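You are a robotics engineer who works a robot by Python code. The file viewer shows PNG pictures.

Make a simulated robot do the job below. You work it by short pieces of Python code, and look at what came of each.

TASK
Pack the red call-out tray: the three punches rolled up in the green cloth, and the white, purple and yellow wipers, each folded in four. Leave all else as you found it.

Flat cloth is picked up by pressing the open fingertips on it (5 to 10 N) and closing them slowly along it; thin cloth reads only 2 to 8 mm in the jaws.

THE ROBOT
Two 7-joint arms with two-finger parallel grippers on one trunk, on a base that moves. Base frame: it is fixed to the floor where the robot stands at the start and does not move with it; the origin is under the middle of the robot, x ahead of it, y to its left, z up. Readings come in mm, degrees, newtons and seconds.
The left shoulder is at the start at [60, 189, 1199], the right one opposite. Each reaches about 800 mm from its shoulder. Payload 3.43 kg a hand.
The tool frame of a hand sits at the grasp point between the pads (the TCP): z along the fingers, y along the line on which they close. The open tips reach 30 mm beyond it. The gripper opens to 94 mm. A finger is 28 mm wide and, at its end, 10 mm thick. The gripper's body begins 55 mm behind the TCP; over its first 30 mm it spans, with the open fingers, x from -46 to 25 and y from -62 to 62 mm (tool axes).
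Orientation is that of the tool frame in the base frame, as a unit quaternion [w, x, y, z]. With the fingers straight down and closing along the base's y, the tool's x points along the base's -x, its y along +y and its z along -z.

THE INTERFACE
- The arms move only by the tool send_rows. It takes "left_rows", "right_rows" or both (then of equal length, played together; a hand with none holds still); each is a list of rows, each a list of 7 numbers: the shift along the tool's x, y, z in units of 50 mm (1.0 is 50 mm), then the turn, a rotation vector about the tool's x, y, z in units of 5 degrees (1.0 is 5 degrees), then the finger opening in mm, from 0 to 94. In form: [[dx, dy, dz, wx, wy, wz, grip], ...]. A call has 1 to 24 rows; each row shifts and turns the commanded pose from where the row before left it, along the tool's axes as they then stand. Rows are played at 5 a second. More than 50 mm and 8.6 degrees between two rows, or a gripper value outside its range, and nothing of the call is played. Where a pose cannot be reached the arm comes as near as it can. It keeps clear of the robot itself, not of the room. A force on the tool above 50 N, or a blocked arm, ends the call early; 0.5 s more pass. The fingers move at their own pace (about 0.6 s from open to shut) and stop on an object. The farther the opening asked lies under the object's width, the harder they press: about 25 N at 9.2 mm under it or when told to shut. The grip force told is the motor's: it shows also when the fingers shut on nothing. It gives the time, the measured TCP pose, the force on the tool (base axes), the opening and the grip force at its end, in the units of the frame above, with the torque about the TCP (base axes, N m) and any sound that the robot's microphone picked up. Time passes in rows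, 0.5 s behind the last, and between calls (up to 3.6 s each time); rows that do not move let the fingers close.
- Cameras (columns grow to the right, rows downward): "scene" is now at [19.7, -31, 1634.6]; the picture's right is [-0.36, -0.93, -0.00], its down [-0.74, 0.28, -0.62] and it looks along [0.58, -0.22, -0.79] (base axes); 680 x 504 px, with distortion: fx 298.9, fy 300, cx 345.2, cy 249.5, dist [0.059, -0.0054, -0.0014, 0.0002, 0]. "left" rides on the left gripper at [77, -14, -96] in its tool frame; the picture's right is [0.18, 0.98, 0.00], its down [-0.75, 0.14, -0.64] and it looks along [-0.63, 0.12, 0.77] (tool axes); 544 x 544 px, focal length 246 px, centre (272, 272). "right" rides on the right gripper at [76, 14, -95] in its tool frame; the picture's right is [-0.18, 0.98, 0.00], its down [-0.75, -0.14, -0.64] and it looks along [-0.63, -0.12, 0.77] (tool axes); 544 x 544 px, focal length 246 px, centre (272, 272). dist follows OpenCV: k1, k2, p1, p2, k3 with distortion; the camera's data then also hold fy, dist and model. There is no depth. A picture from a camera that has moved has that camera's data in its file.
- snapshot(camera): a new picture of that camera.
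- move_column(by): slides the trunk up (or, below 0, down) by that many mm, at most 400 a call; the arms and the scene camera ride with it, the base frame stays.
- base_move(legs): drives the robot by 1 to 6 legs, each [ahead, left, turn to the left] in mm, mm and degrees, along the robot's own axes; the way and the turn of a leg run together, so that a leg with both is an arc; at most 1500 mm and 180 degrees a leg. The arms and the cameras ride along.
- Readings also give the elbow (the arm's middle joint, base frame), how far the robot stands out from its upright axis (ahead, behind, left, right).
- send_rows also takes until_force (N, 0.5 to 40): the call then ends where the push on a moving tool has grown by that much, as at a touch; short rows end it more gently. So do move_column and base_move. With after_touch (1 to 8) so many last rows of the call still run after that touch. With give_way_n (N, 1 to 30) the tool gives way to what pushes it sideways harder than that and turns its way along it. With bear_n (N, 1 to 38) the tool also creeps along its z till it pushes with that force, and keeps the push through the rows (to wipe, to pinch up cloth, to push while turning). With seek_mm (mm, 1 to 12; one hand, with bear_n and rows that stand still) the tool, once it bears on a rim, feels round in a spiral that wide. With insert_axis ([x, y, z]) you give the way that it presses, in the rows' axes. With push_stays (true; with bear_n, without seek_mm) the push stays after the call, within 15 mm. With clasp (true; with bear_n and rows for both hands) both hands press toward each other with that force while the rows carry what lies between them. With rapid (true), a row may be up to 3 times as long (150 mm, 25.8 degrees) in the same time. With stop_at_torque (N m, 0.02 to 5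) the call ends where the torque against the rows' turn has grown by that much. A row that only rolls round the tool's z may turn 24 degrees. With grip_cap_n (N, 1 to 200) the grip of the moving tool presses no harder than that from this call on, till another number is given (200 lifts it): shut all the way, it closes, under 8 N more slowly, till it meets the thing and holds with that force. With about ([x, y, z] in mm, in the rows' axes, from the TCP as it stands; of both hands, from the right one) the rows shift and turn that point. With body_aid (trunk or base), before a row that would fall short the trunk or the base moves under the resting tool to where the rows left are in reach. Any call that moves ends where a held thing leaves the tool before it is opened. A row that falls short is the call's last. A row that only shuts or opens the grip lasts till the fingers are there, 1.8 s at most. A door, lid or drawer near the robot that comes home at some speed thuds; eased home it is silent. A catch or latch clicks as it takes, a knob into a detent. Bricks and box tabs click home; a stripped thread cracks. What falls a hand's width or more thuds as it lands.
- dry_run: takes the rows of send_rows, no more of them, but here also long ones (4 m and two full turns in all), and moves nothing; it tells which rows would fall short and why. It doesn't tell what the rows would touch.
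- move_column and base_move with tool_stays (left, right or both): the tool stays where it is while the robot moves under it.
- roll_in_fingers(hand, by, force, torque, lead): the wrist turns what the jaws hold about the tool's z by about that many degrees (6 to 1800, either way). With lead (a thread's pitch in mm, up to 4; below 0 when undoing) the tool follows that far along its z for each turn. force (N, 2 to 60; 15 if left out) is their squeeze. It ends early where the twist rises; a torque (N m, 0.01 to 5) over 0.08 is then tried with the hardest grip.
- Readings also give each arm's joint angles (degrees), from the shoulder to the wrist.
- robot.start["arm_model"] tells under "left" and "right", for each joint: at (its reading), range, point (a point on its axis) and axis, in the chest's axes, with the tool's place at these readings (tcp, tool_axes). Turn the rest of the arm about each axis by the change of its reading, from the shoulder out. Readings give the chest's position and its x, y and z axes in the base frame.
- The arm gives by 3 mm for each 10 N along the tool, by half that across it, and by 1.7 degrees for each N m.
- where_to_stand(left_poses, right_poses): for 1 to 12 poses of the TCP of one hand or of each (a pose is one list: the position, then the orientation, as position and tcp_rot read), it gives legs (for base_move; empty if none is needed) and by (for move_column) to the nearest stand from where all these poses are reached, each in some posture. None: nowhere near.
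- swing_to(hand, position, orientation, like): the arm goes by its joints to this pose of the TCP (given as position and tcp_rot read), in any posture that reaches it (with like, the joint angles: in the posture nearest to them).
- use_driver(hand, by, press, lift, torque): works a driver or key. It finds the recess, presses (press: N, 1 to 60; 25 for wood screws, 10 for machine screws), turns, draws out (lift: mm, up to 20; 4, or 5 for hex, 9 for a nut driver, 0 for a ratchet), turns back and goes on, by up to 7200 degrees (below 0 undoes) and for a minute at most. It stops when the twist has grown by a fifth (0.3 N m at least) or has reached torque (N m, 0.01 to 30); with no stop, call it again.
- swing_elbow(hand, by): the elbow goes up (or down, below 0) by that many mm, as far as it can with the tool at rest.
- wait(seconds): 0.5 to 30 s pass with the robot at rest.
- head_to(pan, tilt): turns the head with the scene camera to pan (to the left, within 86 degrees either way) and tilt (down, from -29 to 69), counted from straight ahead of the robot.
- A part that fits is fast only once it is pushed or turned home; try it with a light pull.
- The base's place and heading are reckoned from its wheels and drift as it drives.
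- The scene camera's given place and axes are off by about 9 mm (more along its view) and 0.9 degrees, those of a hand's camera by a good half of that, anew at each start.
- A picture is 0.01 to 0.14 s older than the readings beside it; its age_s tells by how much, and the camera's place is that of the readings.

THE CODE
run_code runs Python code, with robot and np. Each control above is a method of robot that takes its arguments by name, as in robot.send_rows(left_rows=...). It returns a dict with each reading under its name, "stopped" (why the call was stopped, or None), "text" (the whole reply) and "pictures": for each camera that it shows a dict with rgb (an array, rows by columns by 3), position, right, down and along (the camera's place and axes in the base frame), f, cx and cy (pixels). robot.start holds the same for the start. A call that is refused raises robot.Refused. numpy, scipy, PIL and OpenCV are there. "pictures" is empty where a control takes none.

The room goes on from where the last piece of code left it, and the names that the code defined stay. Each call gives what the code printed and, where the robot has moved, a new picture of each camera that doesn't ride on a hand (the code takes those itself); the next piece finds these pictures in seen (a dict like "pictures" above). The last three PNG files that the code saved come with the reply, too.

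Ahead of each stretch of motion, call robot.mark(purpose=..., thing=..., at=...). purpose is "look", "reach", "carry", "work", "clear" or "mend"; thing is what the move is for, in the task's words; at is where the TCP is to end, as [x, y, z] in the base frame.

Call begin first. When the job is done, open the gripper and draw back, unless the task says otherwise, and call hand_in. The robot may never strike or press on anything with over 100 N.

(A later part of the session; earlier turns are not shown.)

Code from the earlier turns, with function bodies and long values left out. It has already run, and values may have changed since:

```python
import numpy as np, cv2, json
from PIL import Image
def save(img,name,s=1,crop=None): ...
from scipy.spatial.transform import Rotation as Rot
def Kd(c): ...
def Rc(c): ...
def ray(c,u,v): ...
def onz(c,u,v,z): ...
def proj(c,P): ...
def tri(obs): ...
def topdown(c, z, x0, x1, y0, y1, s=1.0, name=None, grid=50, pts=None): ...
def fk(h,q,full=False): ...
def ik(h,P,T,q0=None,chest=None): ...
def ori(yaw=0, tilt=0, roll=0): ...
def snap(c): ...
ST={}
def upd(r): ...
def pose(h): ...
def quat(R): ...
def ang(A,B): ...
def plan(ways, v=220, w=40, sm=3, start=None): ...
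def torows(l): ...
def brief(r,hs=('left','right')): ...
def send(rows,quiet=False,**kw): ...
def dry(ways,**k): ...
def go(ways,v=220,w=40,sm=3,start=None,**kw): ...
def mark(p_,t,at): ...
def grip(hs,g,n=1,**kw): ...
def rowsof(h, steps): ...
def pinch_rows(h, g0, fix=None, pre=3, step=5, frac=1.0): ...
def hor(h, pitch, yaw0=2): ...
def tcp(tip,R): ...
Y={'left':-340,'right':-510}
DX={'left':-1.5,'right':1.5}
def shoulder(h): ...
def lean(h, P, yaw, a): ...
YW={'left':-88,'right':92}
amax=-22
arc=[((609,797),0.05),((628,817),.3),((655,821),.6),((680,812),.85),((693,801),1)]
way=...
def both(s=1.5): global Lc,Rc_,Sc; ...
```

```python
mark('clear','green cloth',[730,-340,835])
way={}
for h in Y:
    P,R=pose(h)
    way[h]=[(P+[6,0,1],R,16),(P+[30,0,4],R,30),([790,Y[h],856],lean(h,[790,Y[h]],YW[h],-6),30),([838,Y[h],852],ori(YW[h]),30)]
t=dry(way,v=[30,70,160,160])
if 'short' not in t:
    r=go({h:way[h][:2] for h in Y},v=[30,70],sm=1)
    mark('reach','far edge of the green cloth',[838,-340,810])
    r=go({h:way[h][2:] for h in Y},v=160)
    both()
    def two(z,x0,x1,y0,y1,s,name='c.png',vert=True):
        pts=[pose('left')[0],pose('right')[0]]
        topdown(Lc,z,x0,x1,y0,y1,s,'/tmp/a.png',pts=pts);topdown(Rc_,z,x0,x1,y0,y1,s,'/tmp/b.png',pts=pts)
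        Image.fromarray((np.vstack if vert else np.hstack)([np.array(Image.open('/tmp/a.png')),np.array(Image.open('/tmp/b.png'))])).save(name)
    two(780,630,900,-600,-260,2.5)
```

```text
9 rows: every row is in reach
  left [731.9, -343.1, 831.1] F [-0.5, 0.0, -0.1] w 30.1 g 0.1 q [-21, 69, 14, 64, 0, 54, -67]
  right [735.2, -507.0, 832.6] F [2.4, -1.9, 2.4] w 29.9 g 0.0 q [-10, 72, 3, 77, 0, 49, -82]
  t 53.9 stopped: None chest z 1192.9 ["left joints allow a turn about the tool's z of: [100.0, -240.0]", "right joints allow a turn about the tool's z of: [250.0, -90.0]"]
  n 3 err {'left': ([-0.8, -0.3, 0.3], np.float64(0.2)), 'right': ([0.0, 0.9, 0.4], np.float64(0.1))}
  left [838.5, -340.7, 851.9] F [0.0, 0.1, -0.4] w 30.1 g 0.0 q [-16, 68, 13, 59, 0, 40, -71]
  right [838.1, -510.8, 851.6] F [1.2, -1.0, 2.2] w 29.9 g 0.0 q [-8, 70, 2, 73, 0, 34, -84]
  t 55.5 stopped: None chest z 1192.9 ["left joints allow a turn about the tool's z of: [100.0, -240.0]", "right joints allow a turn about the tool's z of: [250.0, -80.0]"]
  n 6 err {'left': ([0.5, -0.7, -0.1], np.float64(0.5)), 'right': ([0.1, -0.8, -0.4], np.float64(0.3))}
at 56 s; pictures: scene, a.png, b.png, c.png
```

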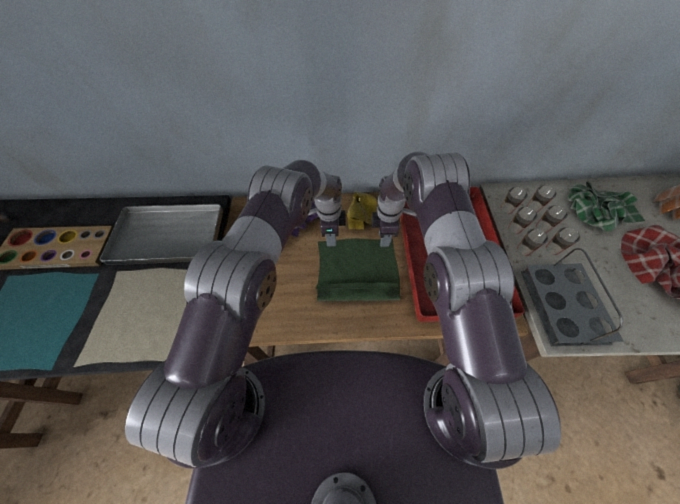

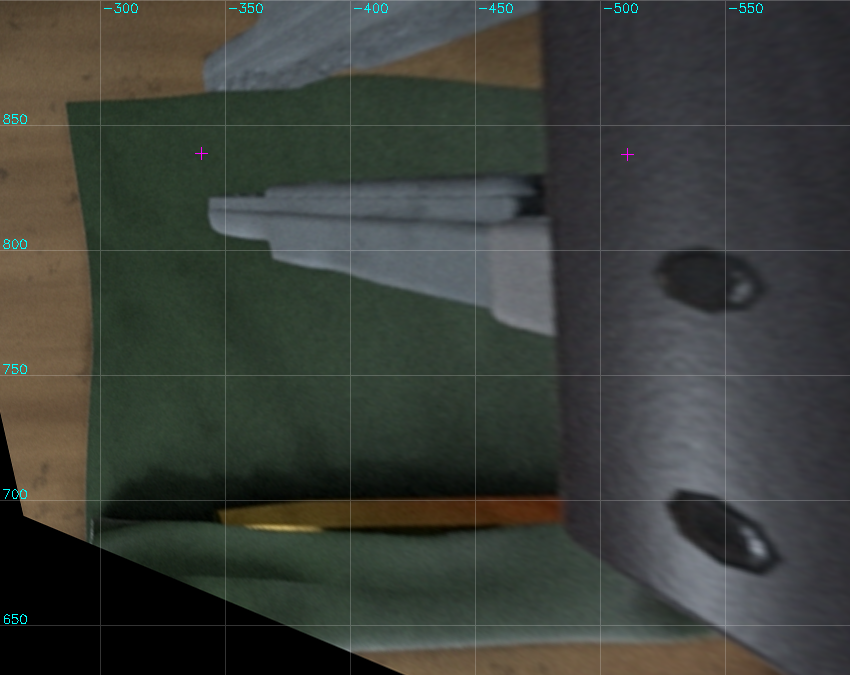

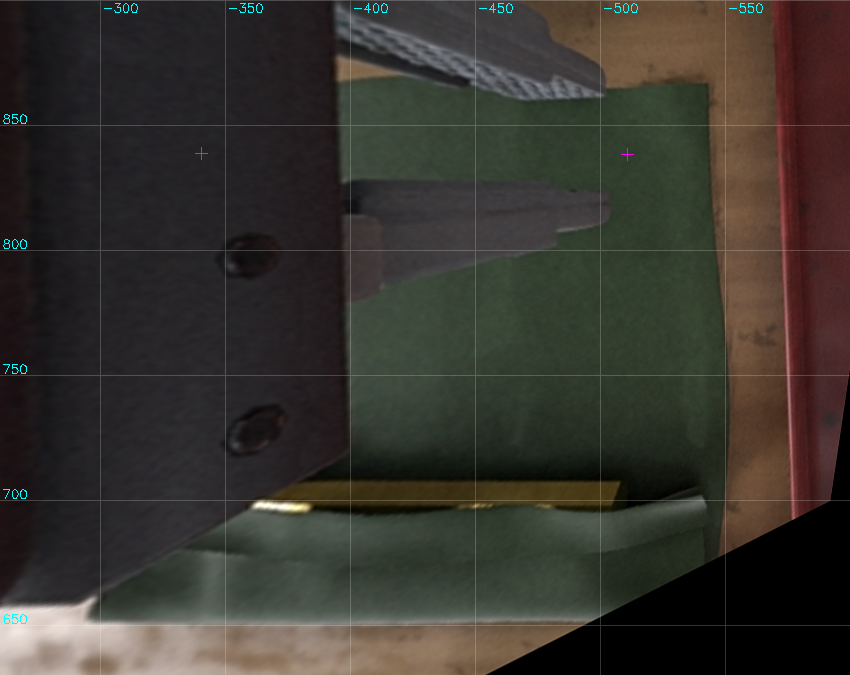

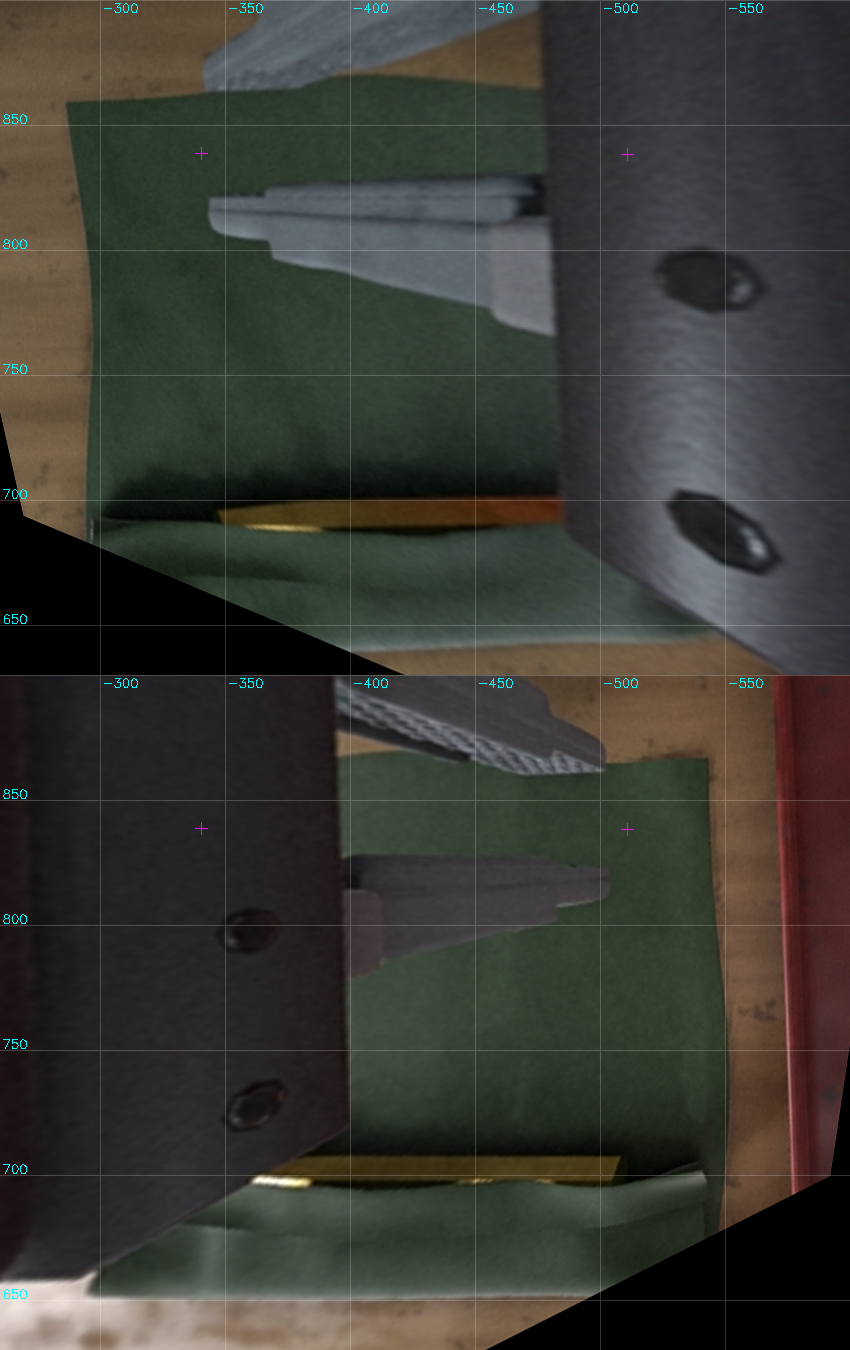

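```python
r=go({'left':[([848.5,-340,814],ori(-88),22)],'right':[([849,-510,814],ori(92),22)]},v=100,sm=2)
mark('work','far edge of the green cloth',[839,-340,809])
r=send({'right':pinch_rows('right',22,[-1,0,0],pre=4)},bear_n=7)
r=send({'left':pinch_rows('left',22,[-1,0,0],pre=4)},bear_n=7)
both(2)
```

```text
left [849.1, -339.9, 813.5] F [0.0, 0.1, -0.3] w 21.1 g 0.0 q [-16, 76, 11, 52, 0, 40, -72]
  right [849.4, -509.6, 814.3] F [0.9, -1.2, 2.5] w 20.9 g 0.1 q [-8, 78, 1, 65, 0, 36, -84]
  t 57.1 stopped: None chest z 1192.9 ["left joints allow a turn about the tool's z of: [100.0, -240.0]", "right joints allow a turn about the tool's z of: [250.0, -80.0]"]
  n 3 err {'left': ([0.6, 0.1, -0.5], np.float64(0.2)), 'right': ([0.4, 0.4, 0.3], np.float64(0.4))}
  right [841.1, -509.3, 811.2] F [2.1, -1.1, 6.9] w 1.8 g 24.5 q [-8, 77, 2, 67, 0, 33, -84]
  t 59.3 stopped: None chest z 1192.9 ["right joints allow a turn about the tool's z of: [250.0, -90.0]"]
  left [840.3, -340.4, 807.2] F [1.6, 1.3, 8.0] w 0.0 g 19.6 q [-16, 76, 12, 54, -1, 38, -71]
  t 61.5 stopped: None chest z 1192.9 ["left joints allow a turn about the tool's z of: [100.0, -240.0]"]
at 62 s; pictures: scene, l.png, r.png
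```

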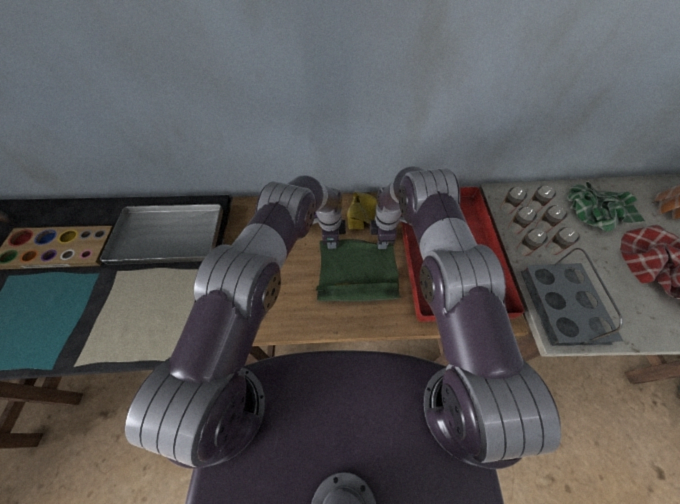

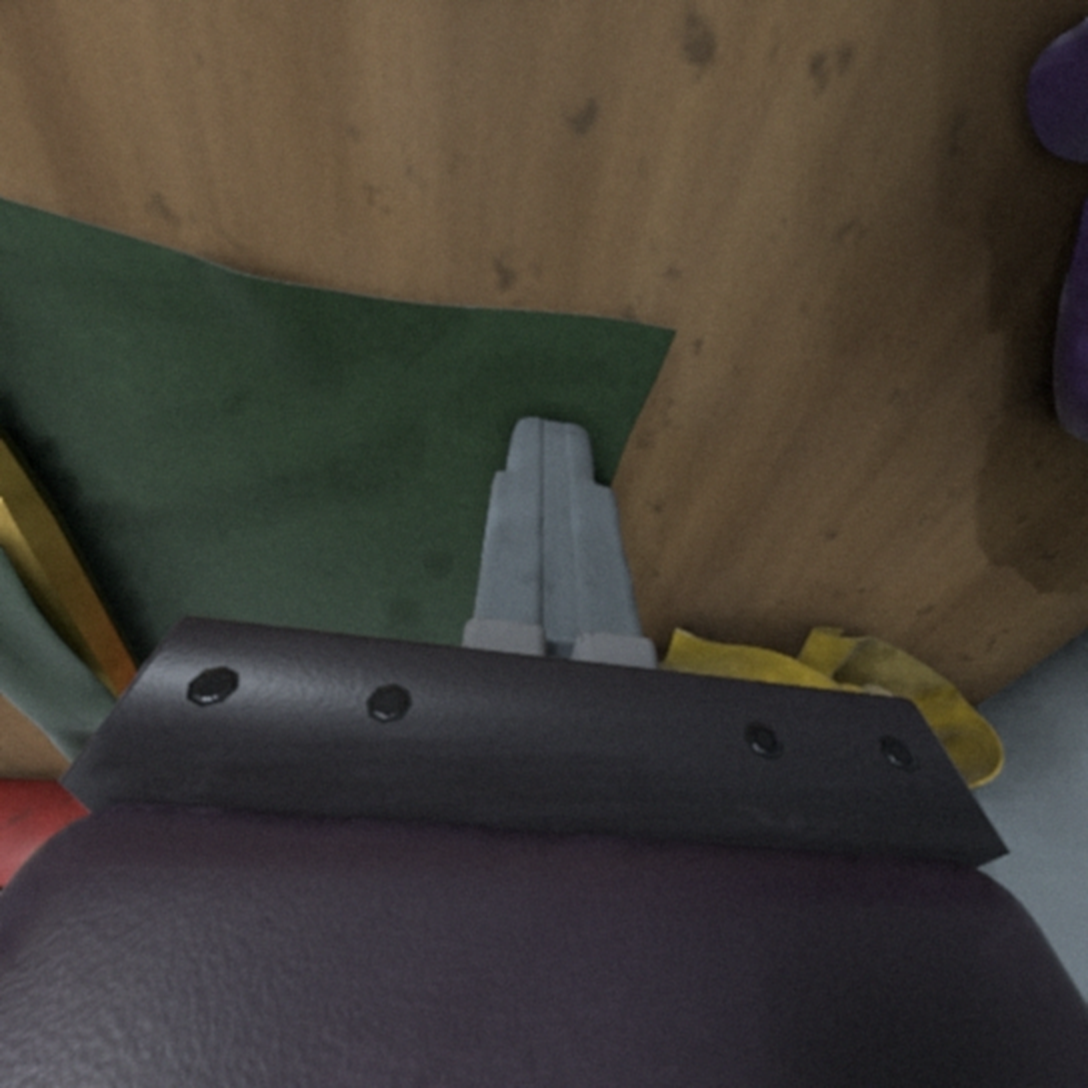

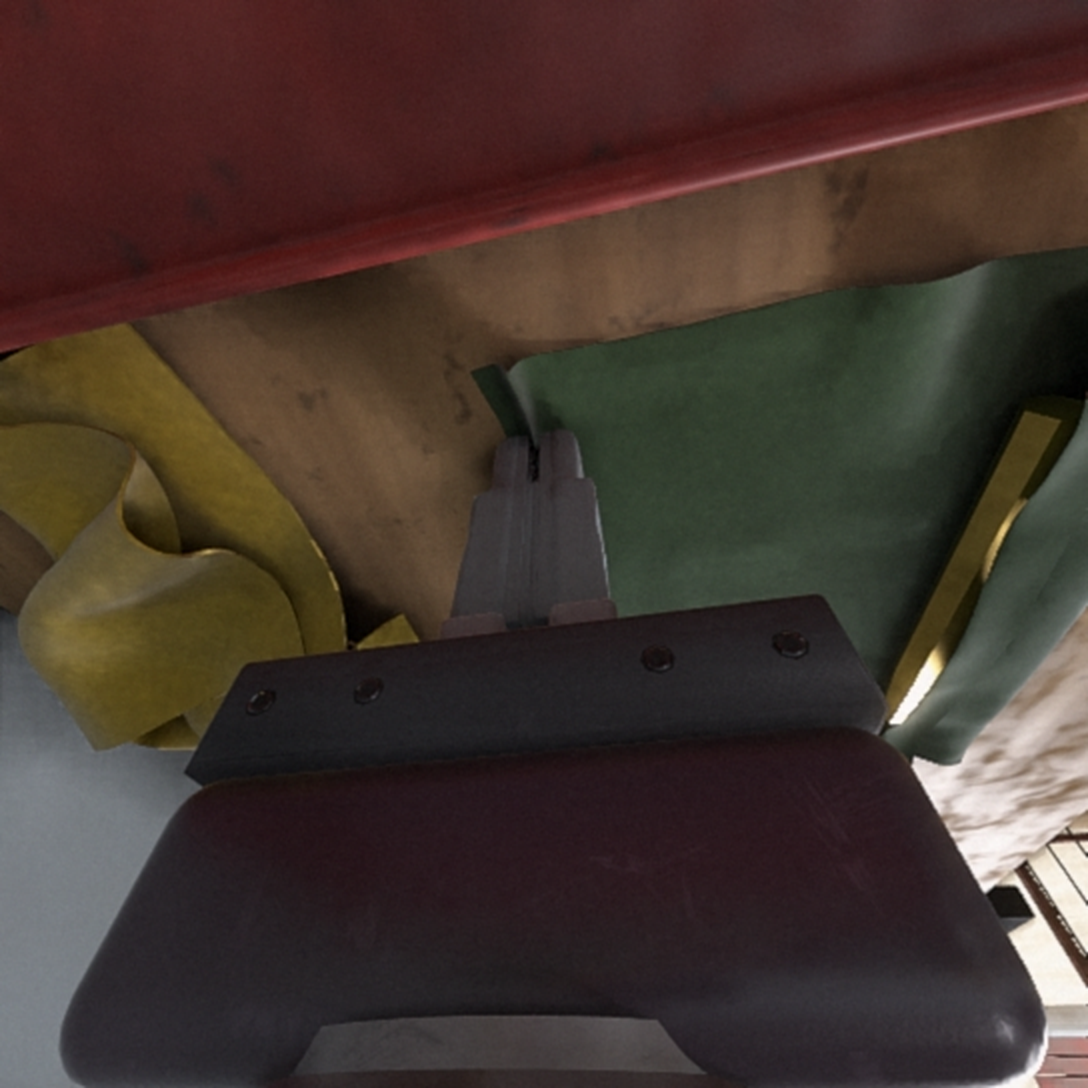

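```python
mark('mend','far edge of the green cloth',[830,-340,808])
r=go({'left':[([840.5,-340,813],ori(-88),0),([843,-340,813],ori(-88),30),([843,-340,809],ori(-88),30)]},v=40,sm=1)
r=send({'left':[[0,0,0,0,0,0,30]]*3},bear_n=7)
if ST['left_ft_force'][2]>4.5:
    r=send({'left':pinch_rows('left',30,[-1,0,0],pre=0)},bear_n=7)
both(2)
```

```text
left [841.6, -339.5, 807.3] F [-0.4, -0.5, 3.4] w 29.7 g 0.0 q [-16, 77, 12, 52, 0, 40, -72]
  t 62.6 stopped: None chest z 1192.9 ["left joints allow a turn about the tool's z of: [100.0, -240.0]"]
  n 3 err {'left': ([-1.4, 0.5, -1.7], np.float64(0.6))}
  left [842.0, -339.8, 807.2] F [-1.6, 0.9, 6.3] w 29.7 g 0.1 q [-16, 77, 11, 52, 0, 40, -72]
  t 63.3 stopped: None chest z 1192.9 ["left joints allow a turn about the tool's z of: [100.0, -240.0]"]
  left [829.3, -339.8, 807.4] F [-0.1, -0.5, 8.9] w 2.0 g 24.7 q [-16, 73, 14, 56, 0, 36, -72]
  t 67.2 stopped: None chest z 1192.8 ["left joints allow a turn about the tool's z of: [100.0, -240.0]"]
at 67 s; pictures: scene, l.png, r.png
```

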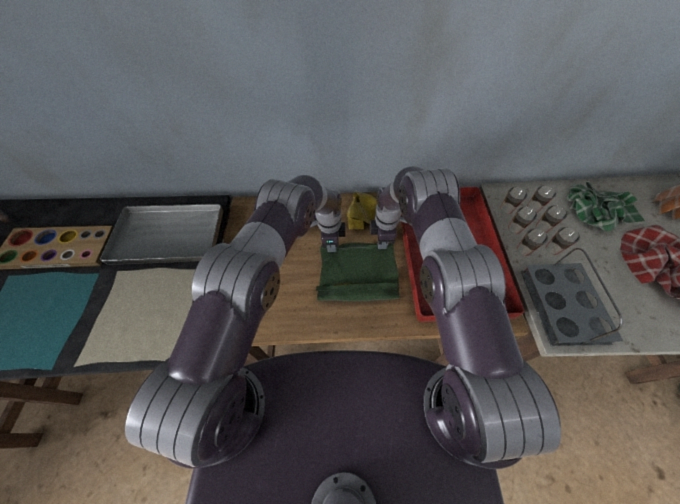

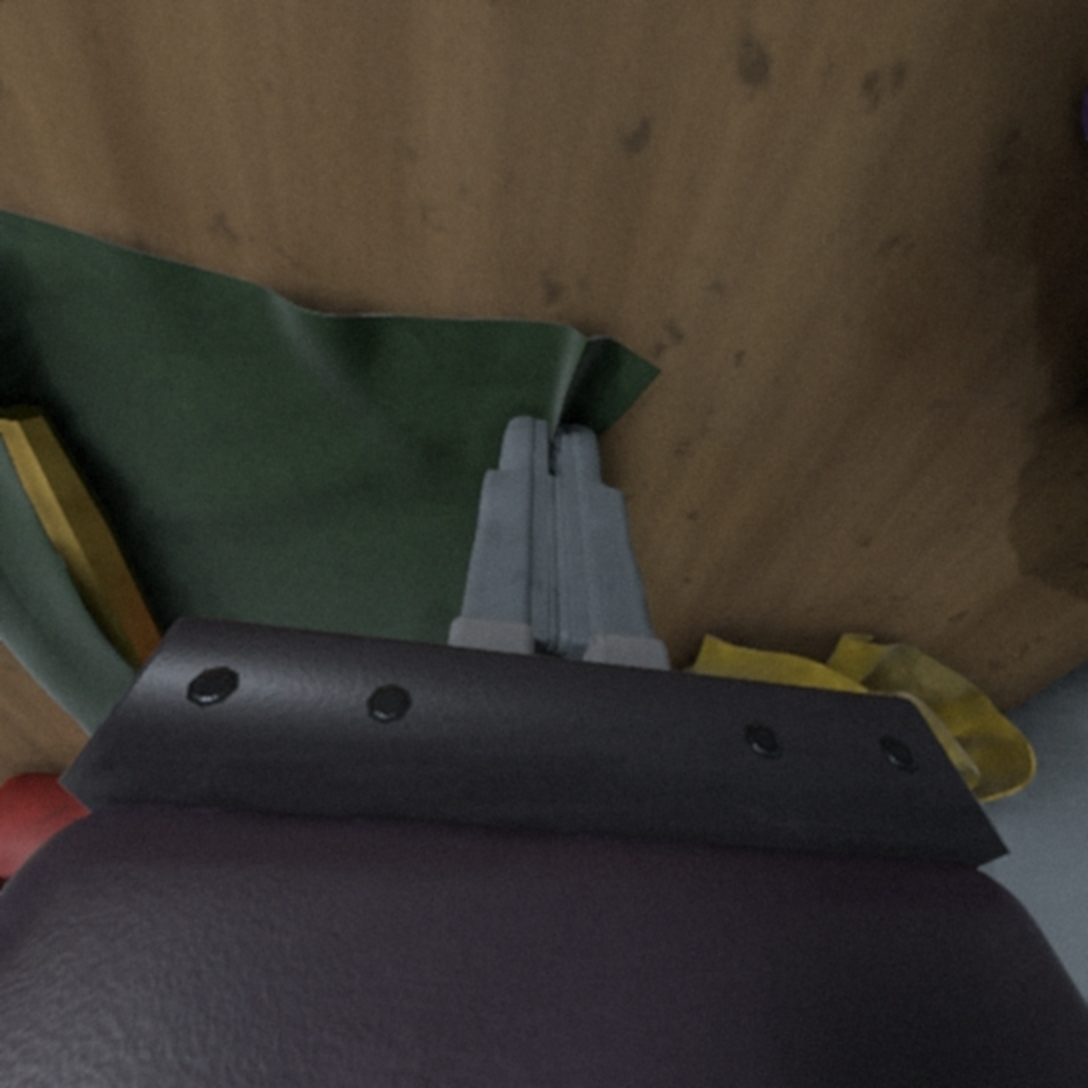

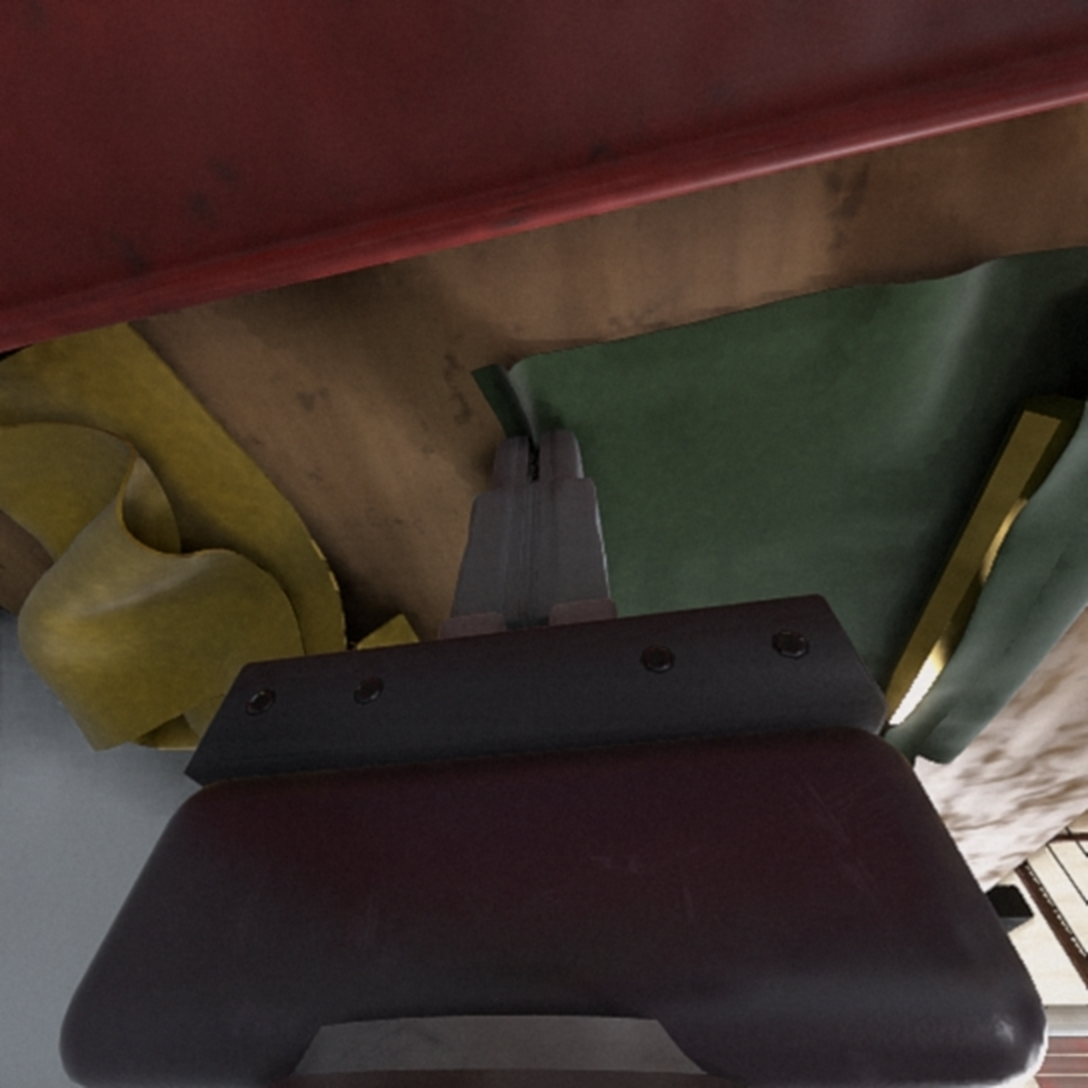

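```python
Ln={'left':0,'right':10}
arc=[((812,815),-4),((770,862),-6),((710,878),0),((650,858),8),((606,815),15),((594,787),18)]
def mk(h,amul=1):
    l=[]
    for (x,z),a in arc:
        d=np.array([x-690,z-785.]);d=d/np.linalg.norm(d)*Ln[h]
        tip=[x+d[0],Y[h],z+d[1]];R=lean(h,tip,YW[h],a*amul);l.append((tcp(tip,R),R,0))
    return l
way={h:mk(h) for h in Y}
t=dry(way,v=120,w=30)
if 'short' not in t:
    mark('work','green cloth: second turn round the punches',way['left'][-1][0])
    r=go(way,v=120,w=30);both(2)
```

```text
17 rows: every row is in reach
  left [584.7, -335.9, 813.0] F [-0.2, -3.2, 0.6] w 2.0 g 24.8 q [-30, 11, 92, 78, -1, -19, -57]
  right [574.3, -512.9, 815.7] F [0.5, 3.0, 2.2] w 1.8 g 24.5 q [-15, 47, 43, 119, -1, -48, -77]
  t 71.7 stopped: None chest z 1192.8 ["left joints allow a turn about the tool's z of: [110.0, -230.0]", "right joints allow a turn about the tool's z of: [240.0, -90.0]"]
  n 17 err {'left': ([-1.3, -0.5, -2.5], np.float64(0.3)), 'right': ([-0.8, -0.4, -0.0], np.float64(0.5))}
at 72 s; pictures: scene, l.png, r.png
```

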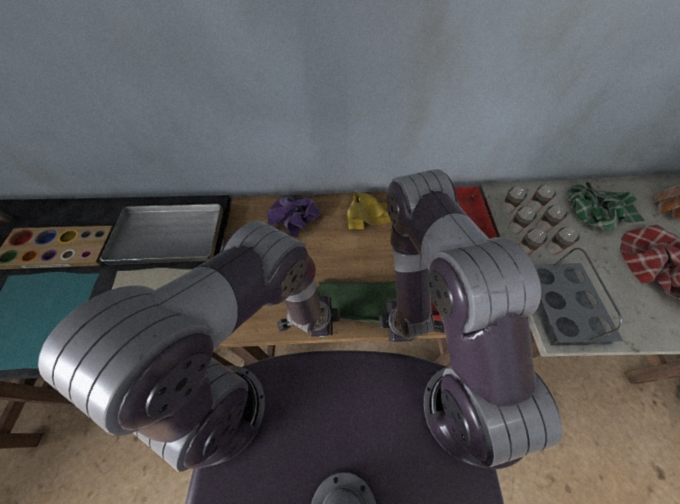

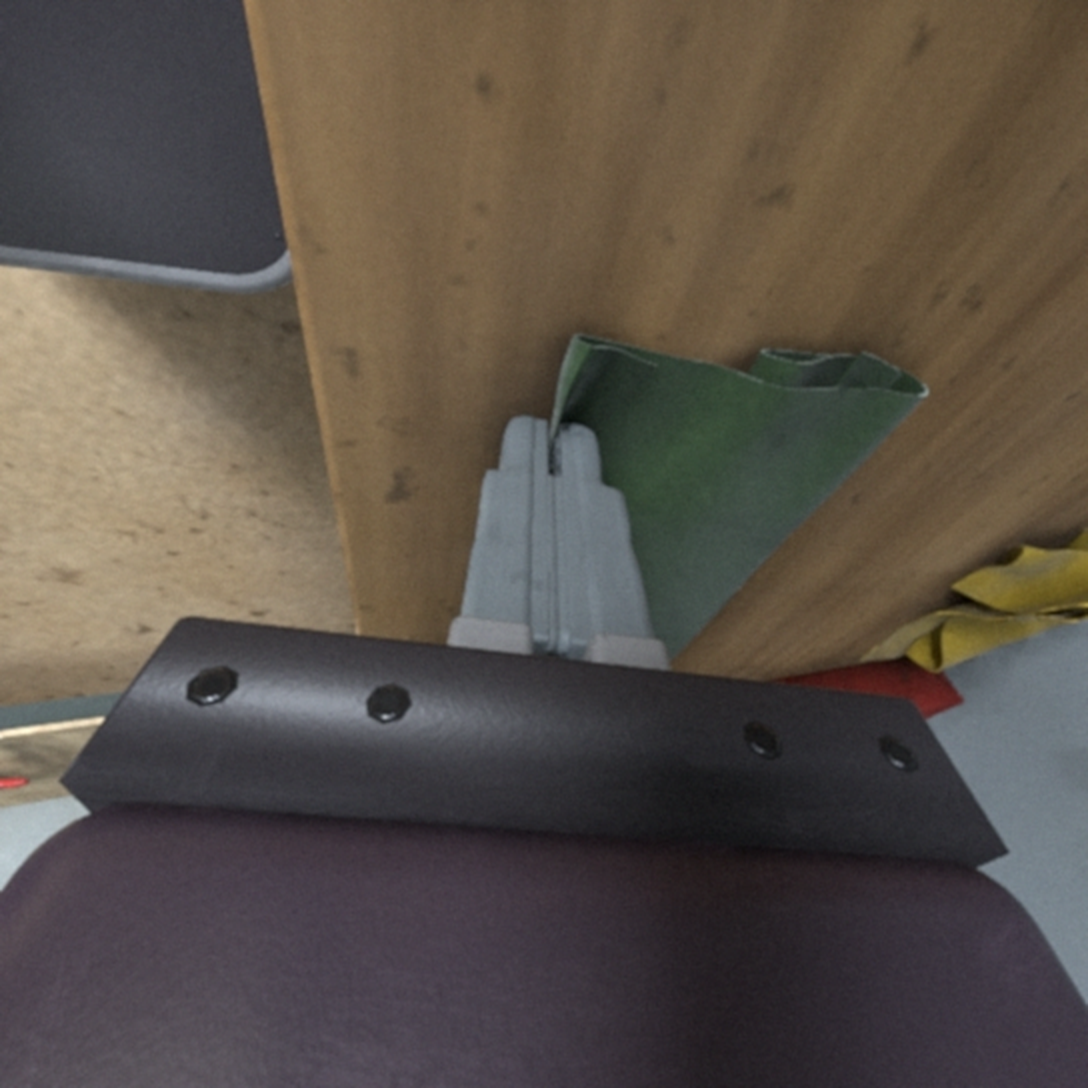

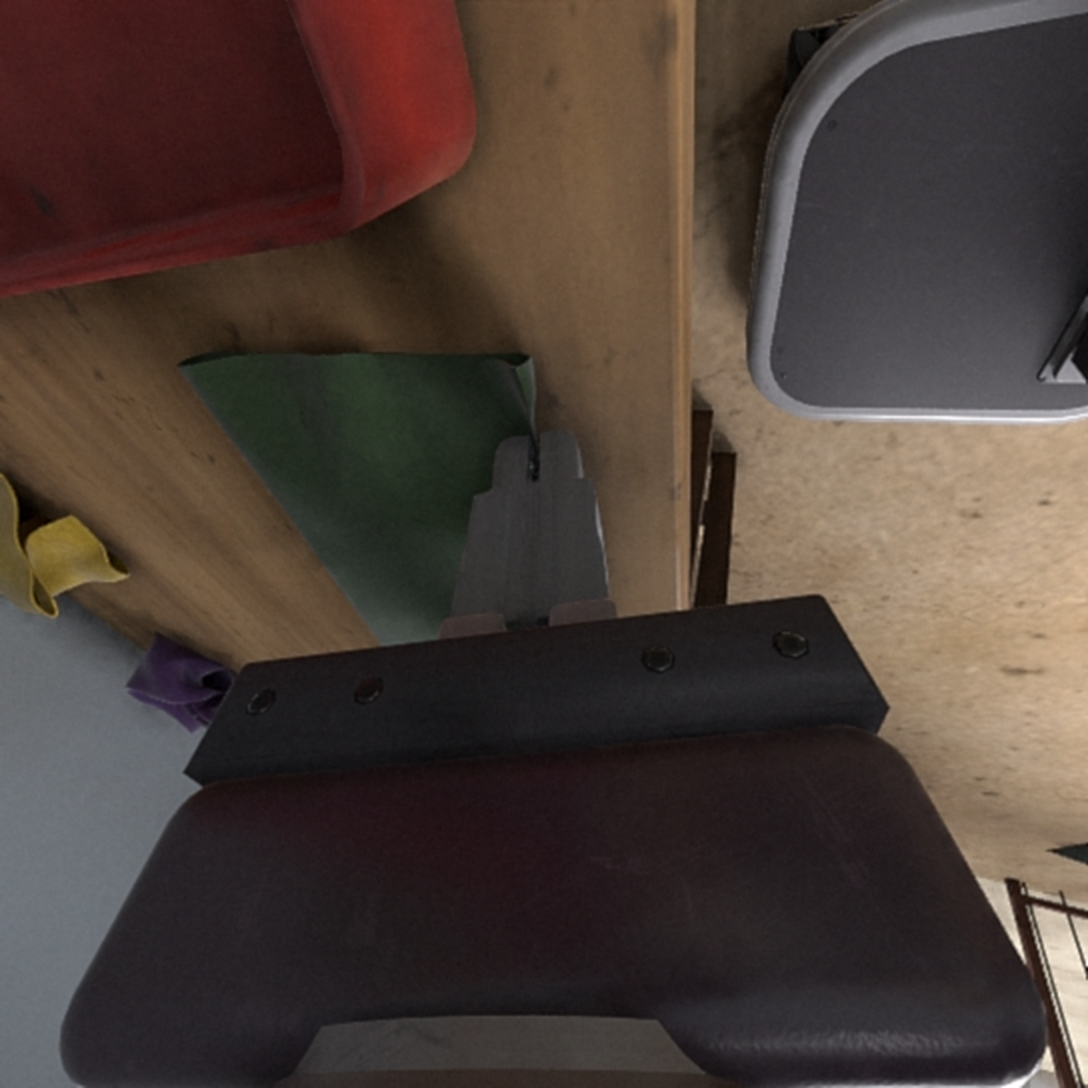

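```python
mark('clear','green cloth',[560,-336,816])
way={}
for h in Y:
    P,R=pose(h)
    way[h]=[(P+[-3,0,1],R,14),(P+[-26,0,2],R,20),(P+[-28,0,40],R,30)]
way['left']+=[([600,-250,900],ori(-60,5),40),([660,-140,940],ori(-25),50)]
way['right']+=[([620,-480,872],ori(92,0),60),([676,-424,862],ori(92),78)]
t=dry(way,v=[30,60,120,200,200])
if 'short' not in t:
    r=go({h:way[h][:2] for h in Y},v=[30,60],sm=1)
    mark('reach','the roll',[676,-424,812])
    r=go({h:way[h][2:] for h in Y},v=[120,200,200]);both(2)
    topdown(Rc_,790,520,780,-600,-260,3,'a.png',pts=[pose('right')[0]])
```

```text
15 rows: left hand would fall short: row 14, 15 (row 14: joint 5 at its end (1 is at the shoulder); short by 21.0 mm and 6.0 degrees; another posture of the arm reaches the last pose; with body_aid the robot looks for a place from which the rows are in reach)
at 72 s; pictures: scene
```

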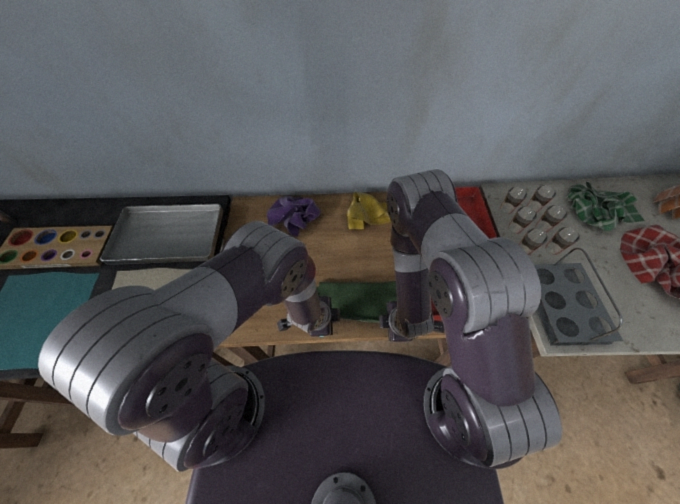

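```python
way={}
for h in Y:
    P,R=pose(h)
    way[h]=[(P+[-3,0,1],R,14),(P+[-26,0,2],R,20),(P+[-28,0,40],R,30)]
def W(h,P,yaw,a=0,g=None): return (np.array(P,float),lean(h,P,yaw,a),g)
way['left']+=[W('left',[620,-260,895],-55,6,40),W('left',[750,-110,930],-10,0,40)]
way['right']+=[W('right',[620,-480,872],92,6,60),W('right',[676,-424,862],92,0,78)]
t=dry(way,v=[30,60,120,200,200])
if 'short' not in t:
    mark('clear','green cloth',[560,-336,816])
    r=go({h:way[h][:2] for h in Y},v=[30,60],sm=1)
    mark('reach','the roll',[676,-424,812])
    r=go({h:way[h][2:] for h in Y},v=[120,200,200]);both(2)
    topdown(Rc_,790,520,780,-600,-260,3,'a.png',pts=[pose('right')[0]])
```

```text
17 rows: right hand would fall short: row 15, 16 (row 15: the arm can't take that pose from this posture; short by 14.0 mm and 1.0 degrees; another posture of the arm reaches the last pose; with body_aid the robot looks for a place from which the rows are in reach)
at 72 s; pictures: scene
```

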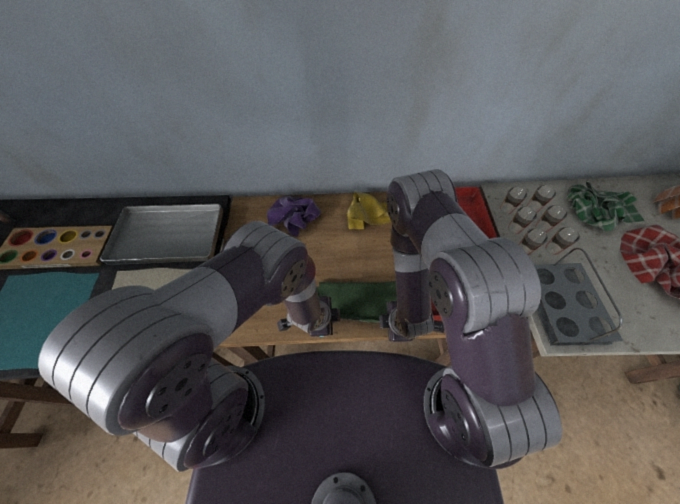

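```python
way={}
for h in Y:
    P,R=pose(h)
    way[h]=[(P+[-3,0,1],R,14),(P+[-26,0,2],R,20)]
way['left']+=[W('left',[565,-330,858],-85,0,30),W('left',[620,-260,895],-55,0,40),W('left',[750,-110,930],-10,0,40)]
way['right']+=[W('right',[560,-510,858],92,0,30),W('right',[620,-468,868],92,0,60),W('right',[676,-424,862],92,0,78)]
t=dry(way,v=[30,60,120,200,200])
if 'short' not in t:
    mark('clear','green cloth',[560,-336,816])
    r=go({h:way[h][:2] for h in Y},v=[30,60],sm=1)
    mark('reach','the roll',[676,-424,812])
    r=go({h:way[h][2:] for h in Y},v=[120,200,200]);both(2)
    topdown(Rc_,790,520,780,-600,-260,3,'a.png',pts=[pose('right')[0]])
```

```text
17 rows: every row is in reach
  left [558.6, -334.9, 814.8] F [0.1, 0.0, -0.1] w 20.9 g 0.1 q [-34, 11, 92, 82, 3, -23, -57]
  right [548.1, -513.3, 817.6] F [0.0, -0.8, 2.1] w 19.8 g 0.1 q [-18, 47, 48, 119, 1, -52, -75]
  t 73.1 stopped: None chest z 1196.5 ["left joints allow a turn about the tool's z of: [110.0, -230.0]", "right joints allow a turn about the tool's z of: [240.0, -90.0]"]
  n 3 err {'left': ([-0.1, 1.0, -0.2], np.float64(0.4)), 'right': ([-0.2, -0.4, -0.1], np.float64(0.4))}
  left [750.1, -111.0, 929.1] F [1.4, -0.6, 1.2] w 40.0 g 0.0 q [12, 26, 51, 70, 0, 33, -22]
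  right [675.8, -424.4, 862.3] F [0.9, -1.3, 2.4] w 77.9 g 0.0 q [-25, 49, 18, 103, 0, 10, -68]
  t 77.0 stopped: None chest z 1196.5 ["left joints allow a turn about the tool's z of: [150.0, -190.0]", "right joints allow a turn about the tool's z of: [240.0, -100.0]"]
  n 14 err {'left': ([0.1, -1.0, -0.9], np.float64(0.3)), 'right': ([-0.2, -0.4, 0.3], np.float64(0.1))}
at 77 s; pictures: scene, l.png, r.png, a.png
```

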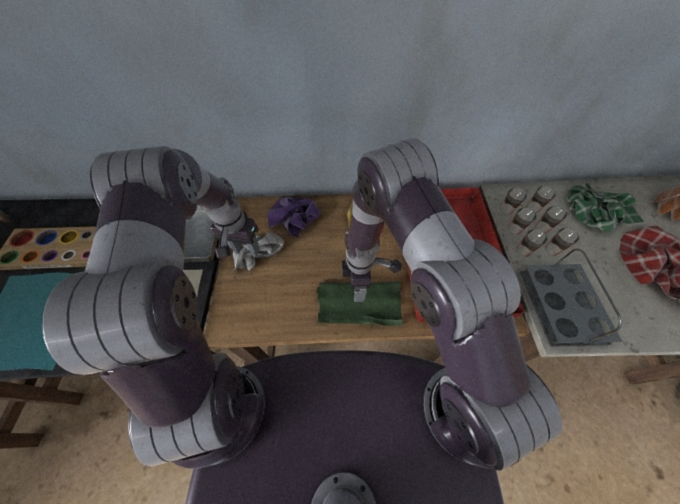

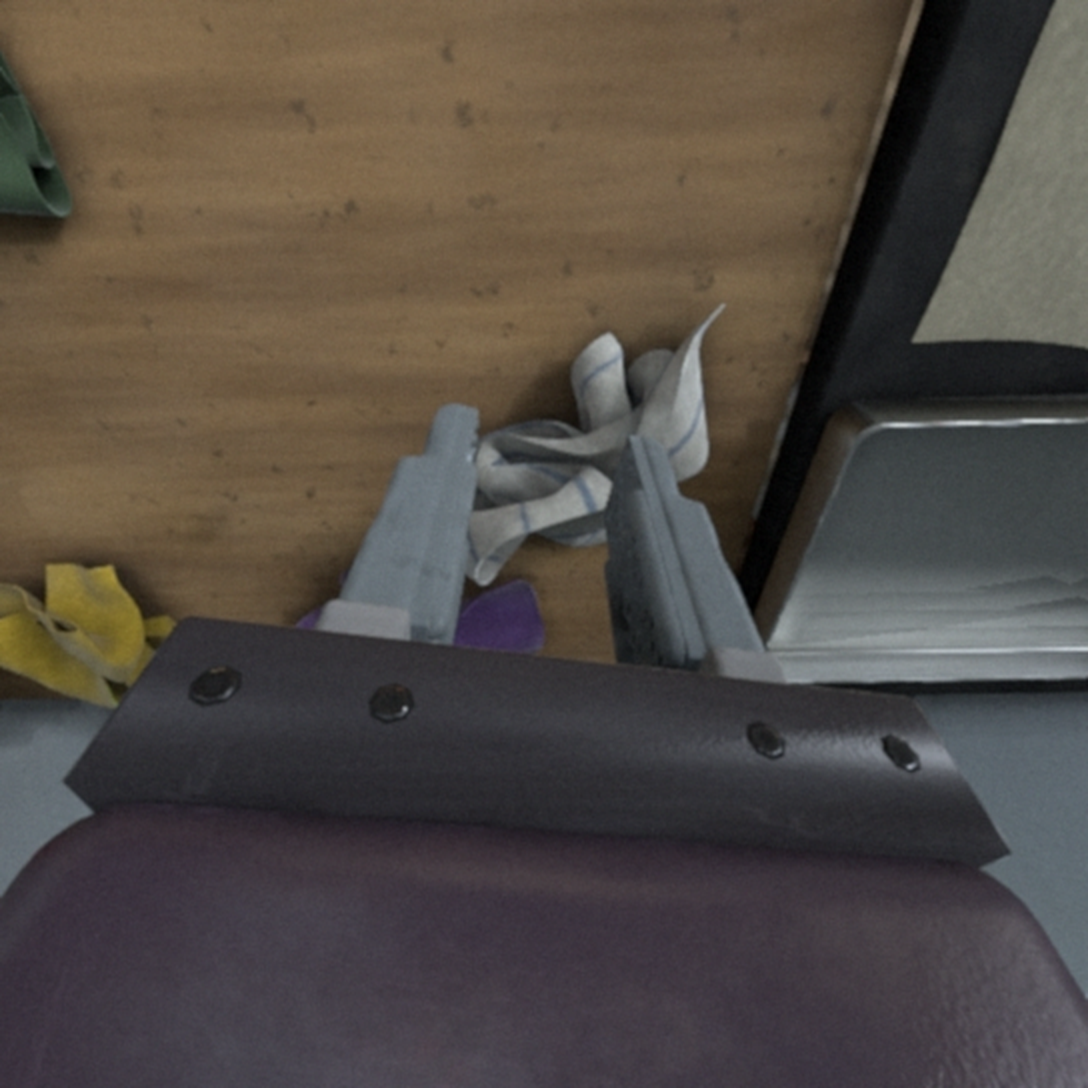

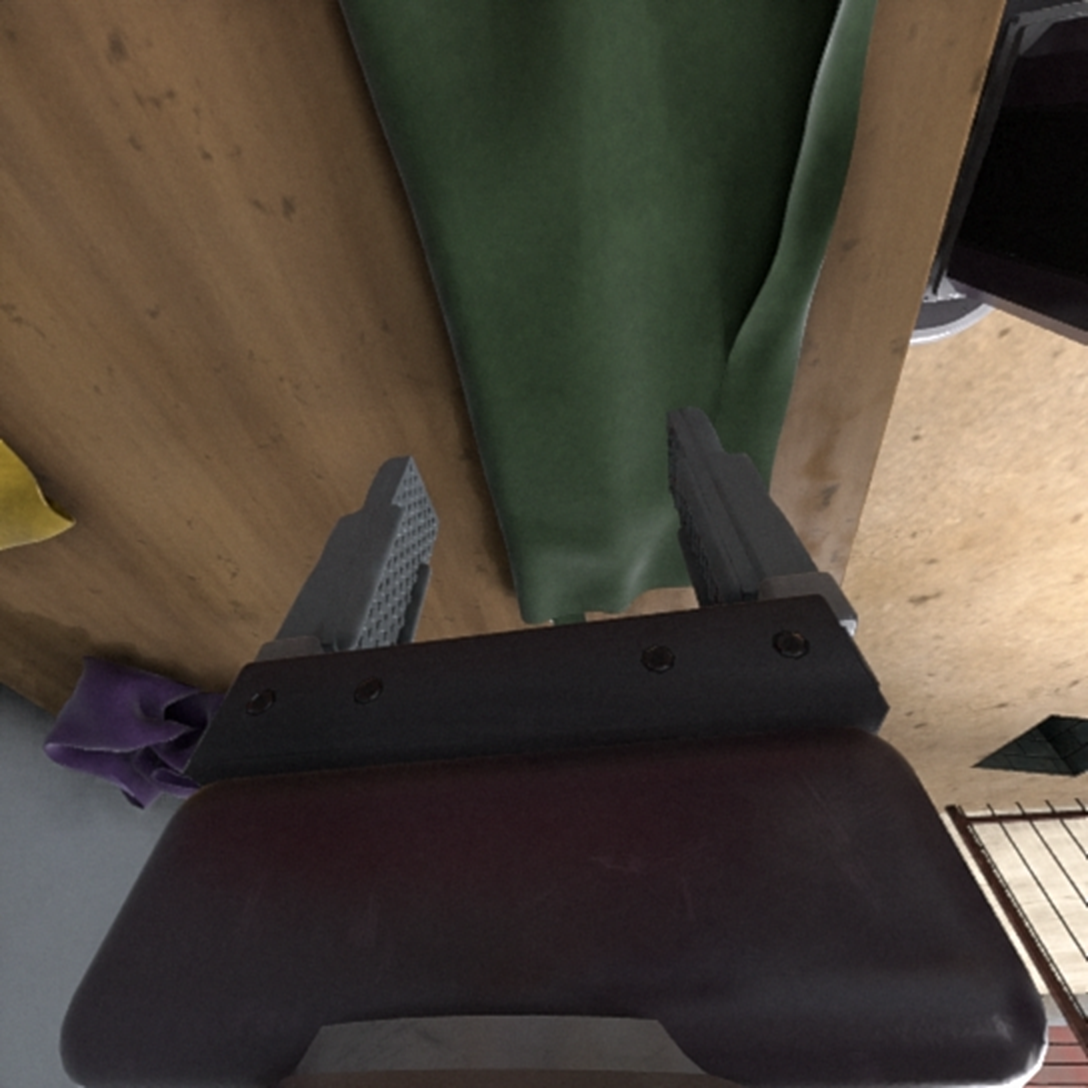

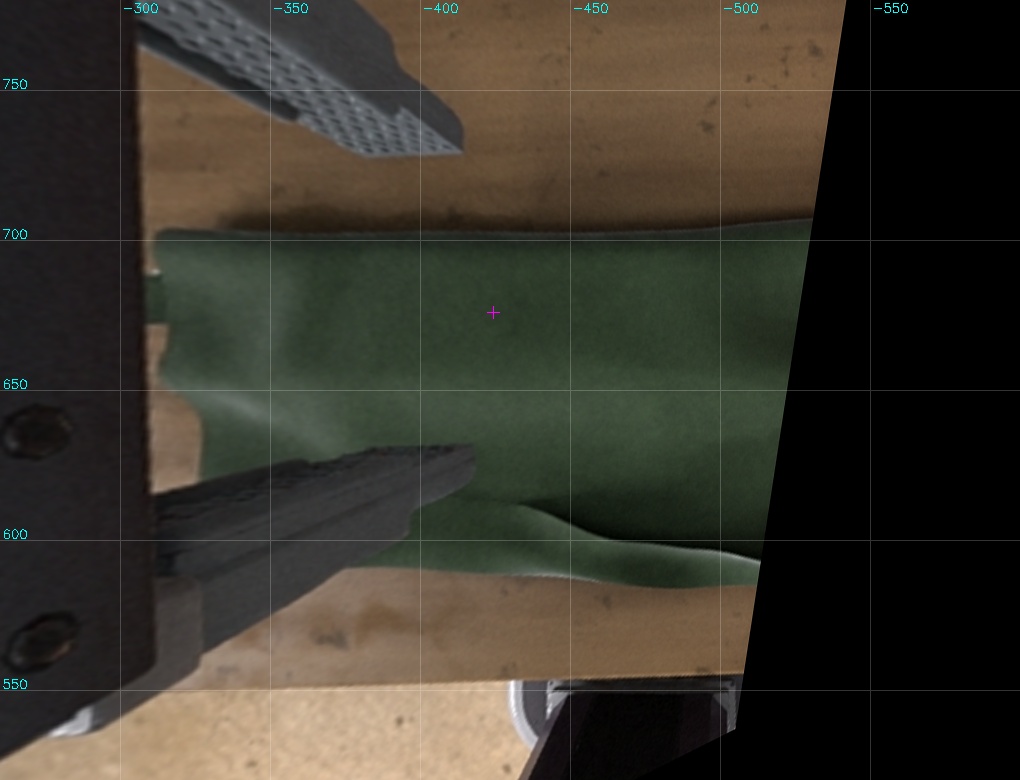

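```python
r=go({'right':[W('right',[676,-424,830],91,0,68),W('right',[676,-424,812.5],91,0,68)]},v=[100,50],sm=2)
r=grip('right',[58,50,42,30,0,0])
both(2)
```

```text
right [676.4, -424.0, 812.6] F [1.0, -1.2, 2.7] w 66.9 g 0.0 q [-25, 58, 19, 96, 0, 7, -67]
  t 78.5 stopped: None chest z 1196.5 ["right joints allow a turn about the tool's z of: [240.0, -100.0]"]
  n 5 err {'right': ([0.4, 0.0, 0.1], np.float64(0.4))}
  right [676.3, -424.2, 812.5] F [1.4, -2.1, 2.6] w 29.3 g 25.0 q [-25, 58, 19, 97, 0, 7, -66]
  t 81.3 stopped: None chest z 1196.5 ["right joints allow a turn about the tool's z of: [240.0, -100.0]"]
at 81 s; pictures: scene, l.png, r.png
```

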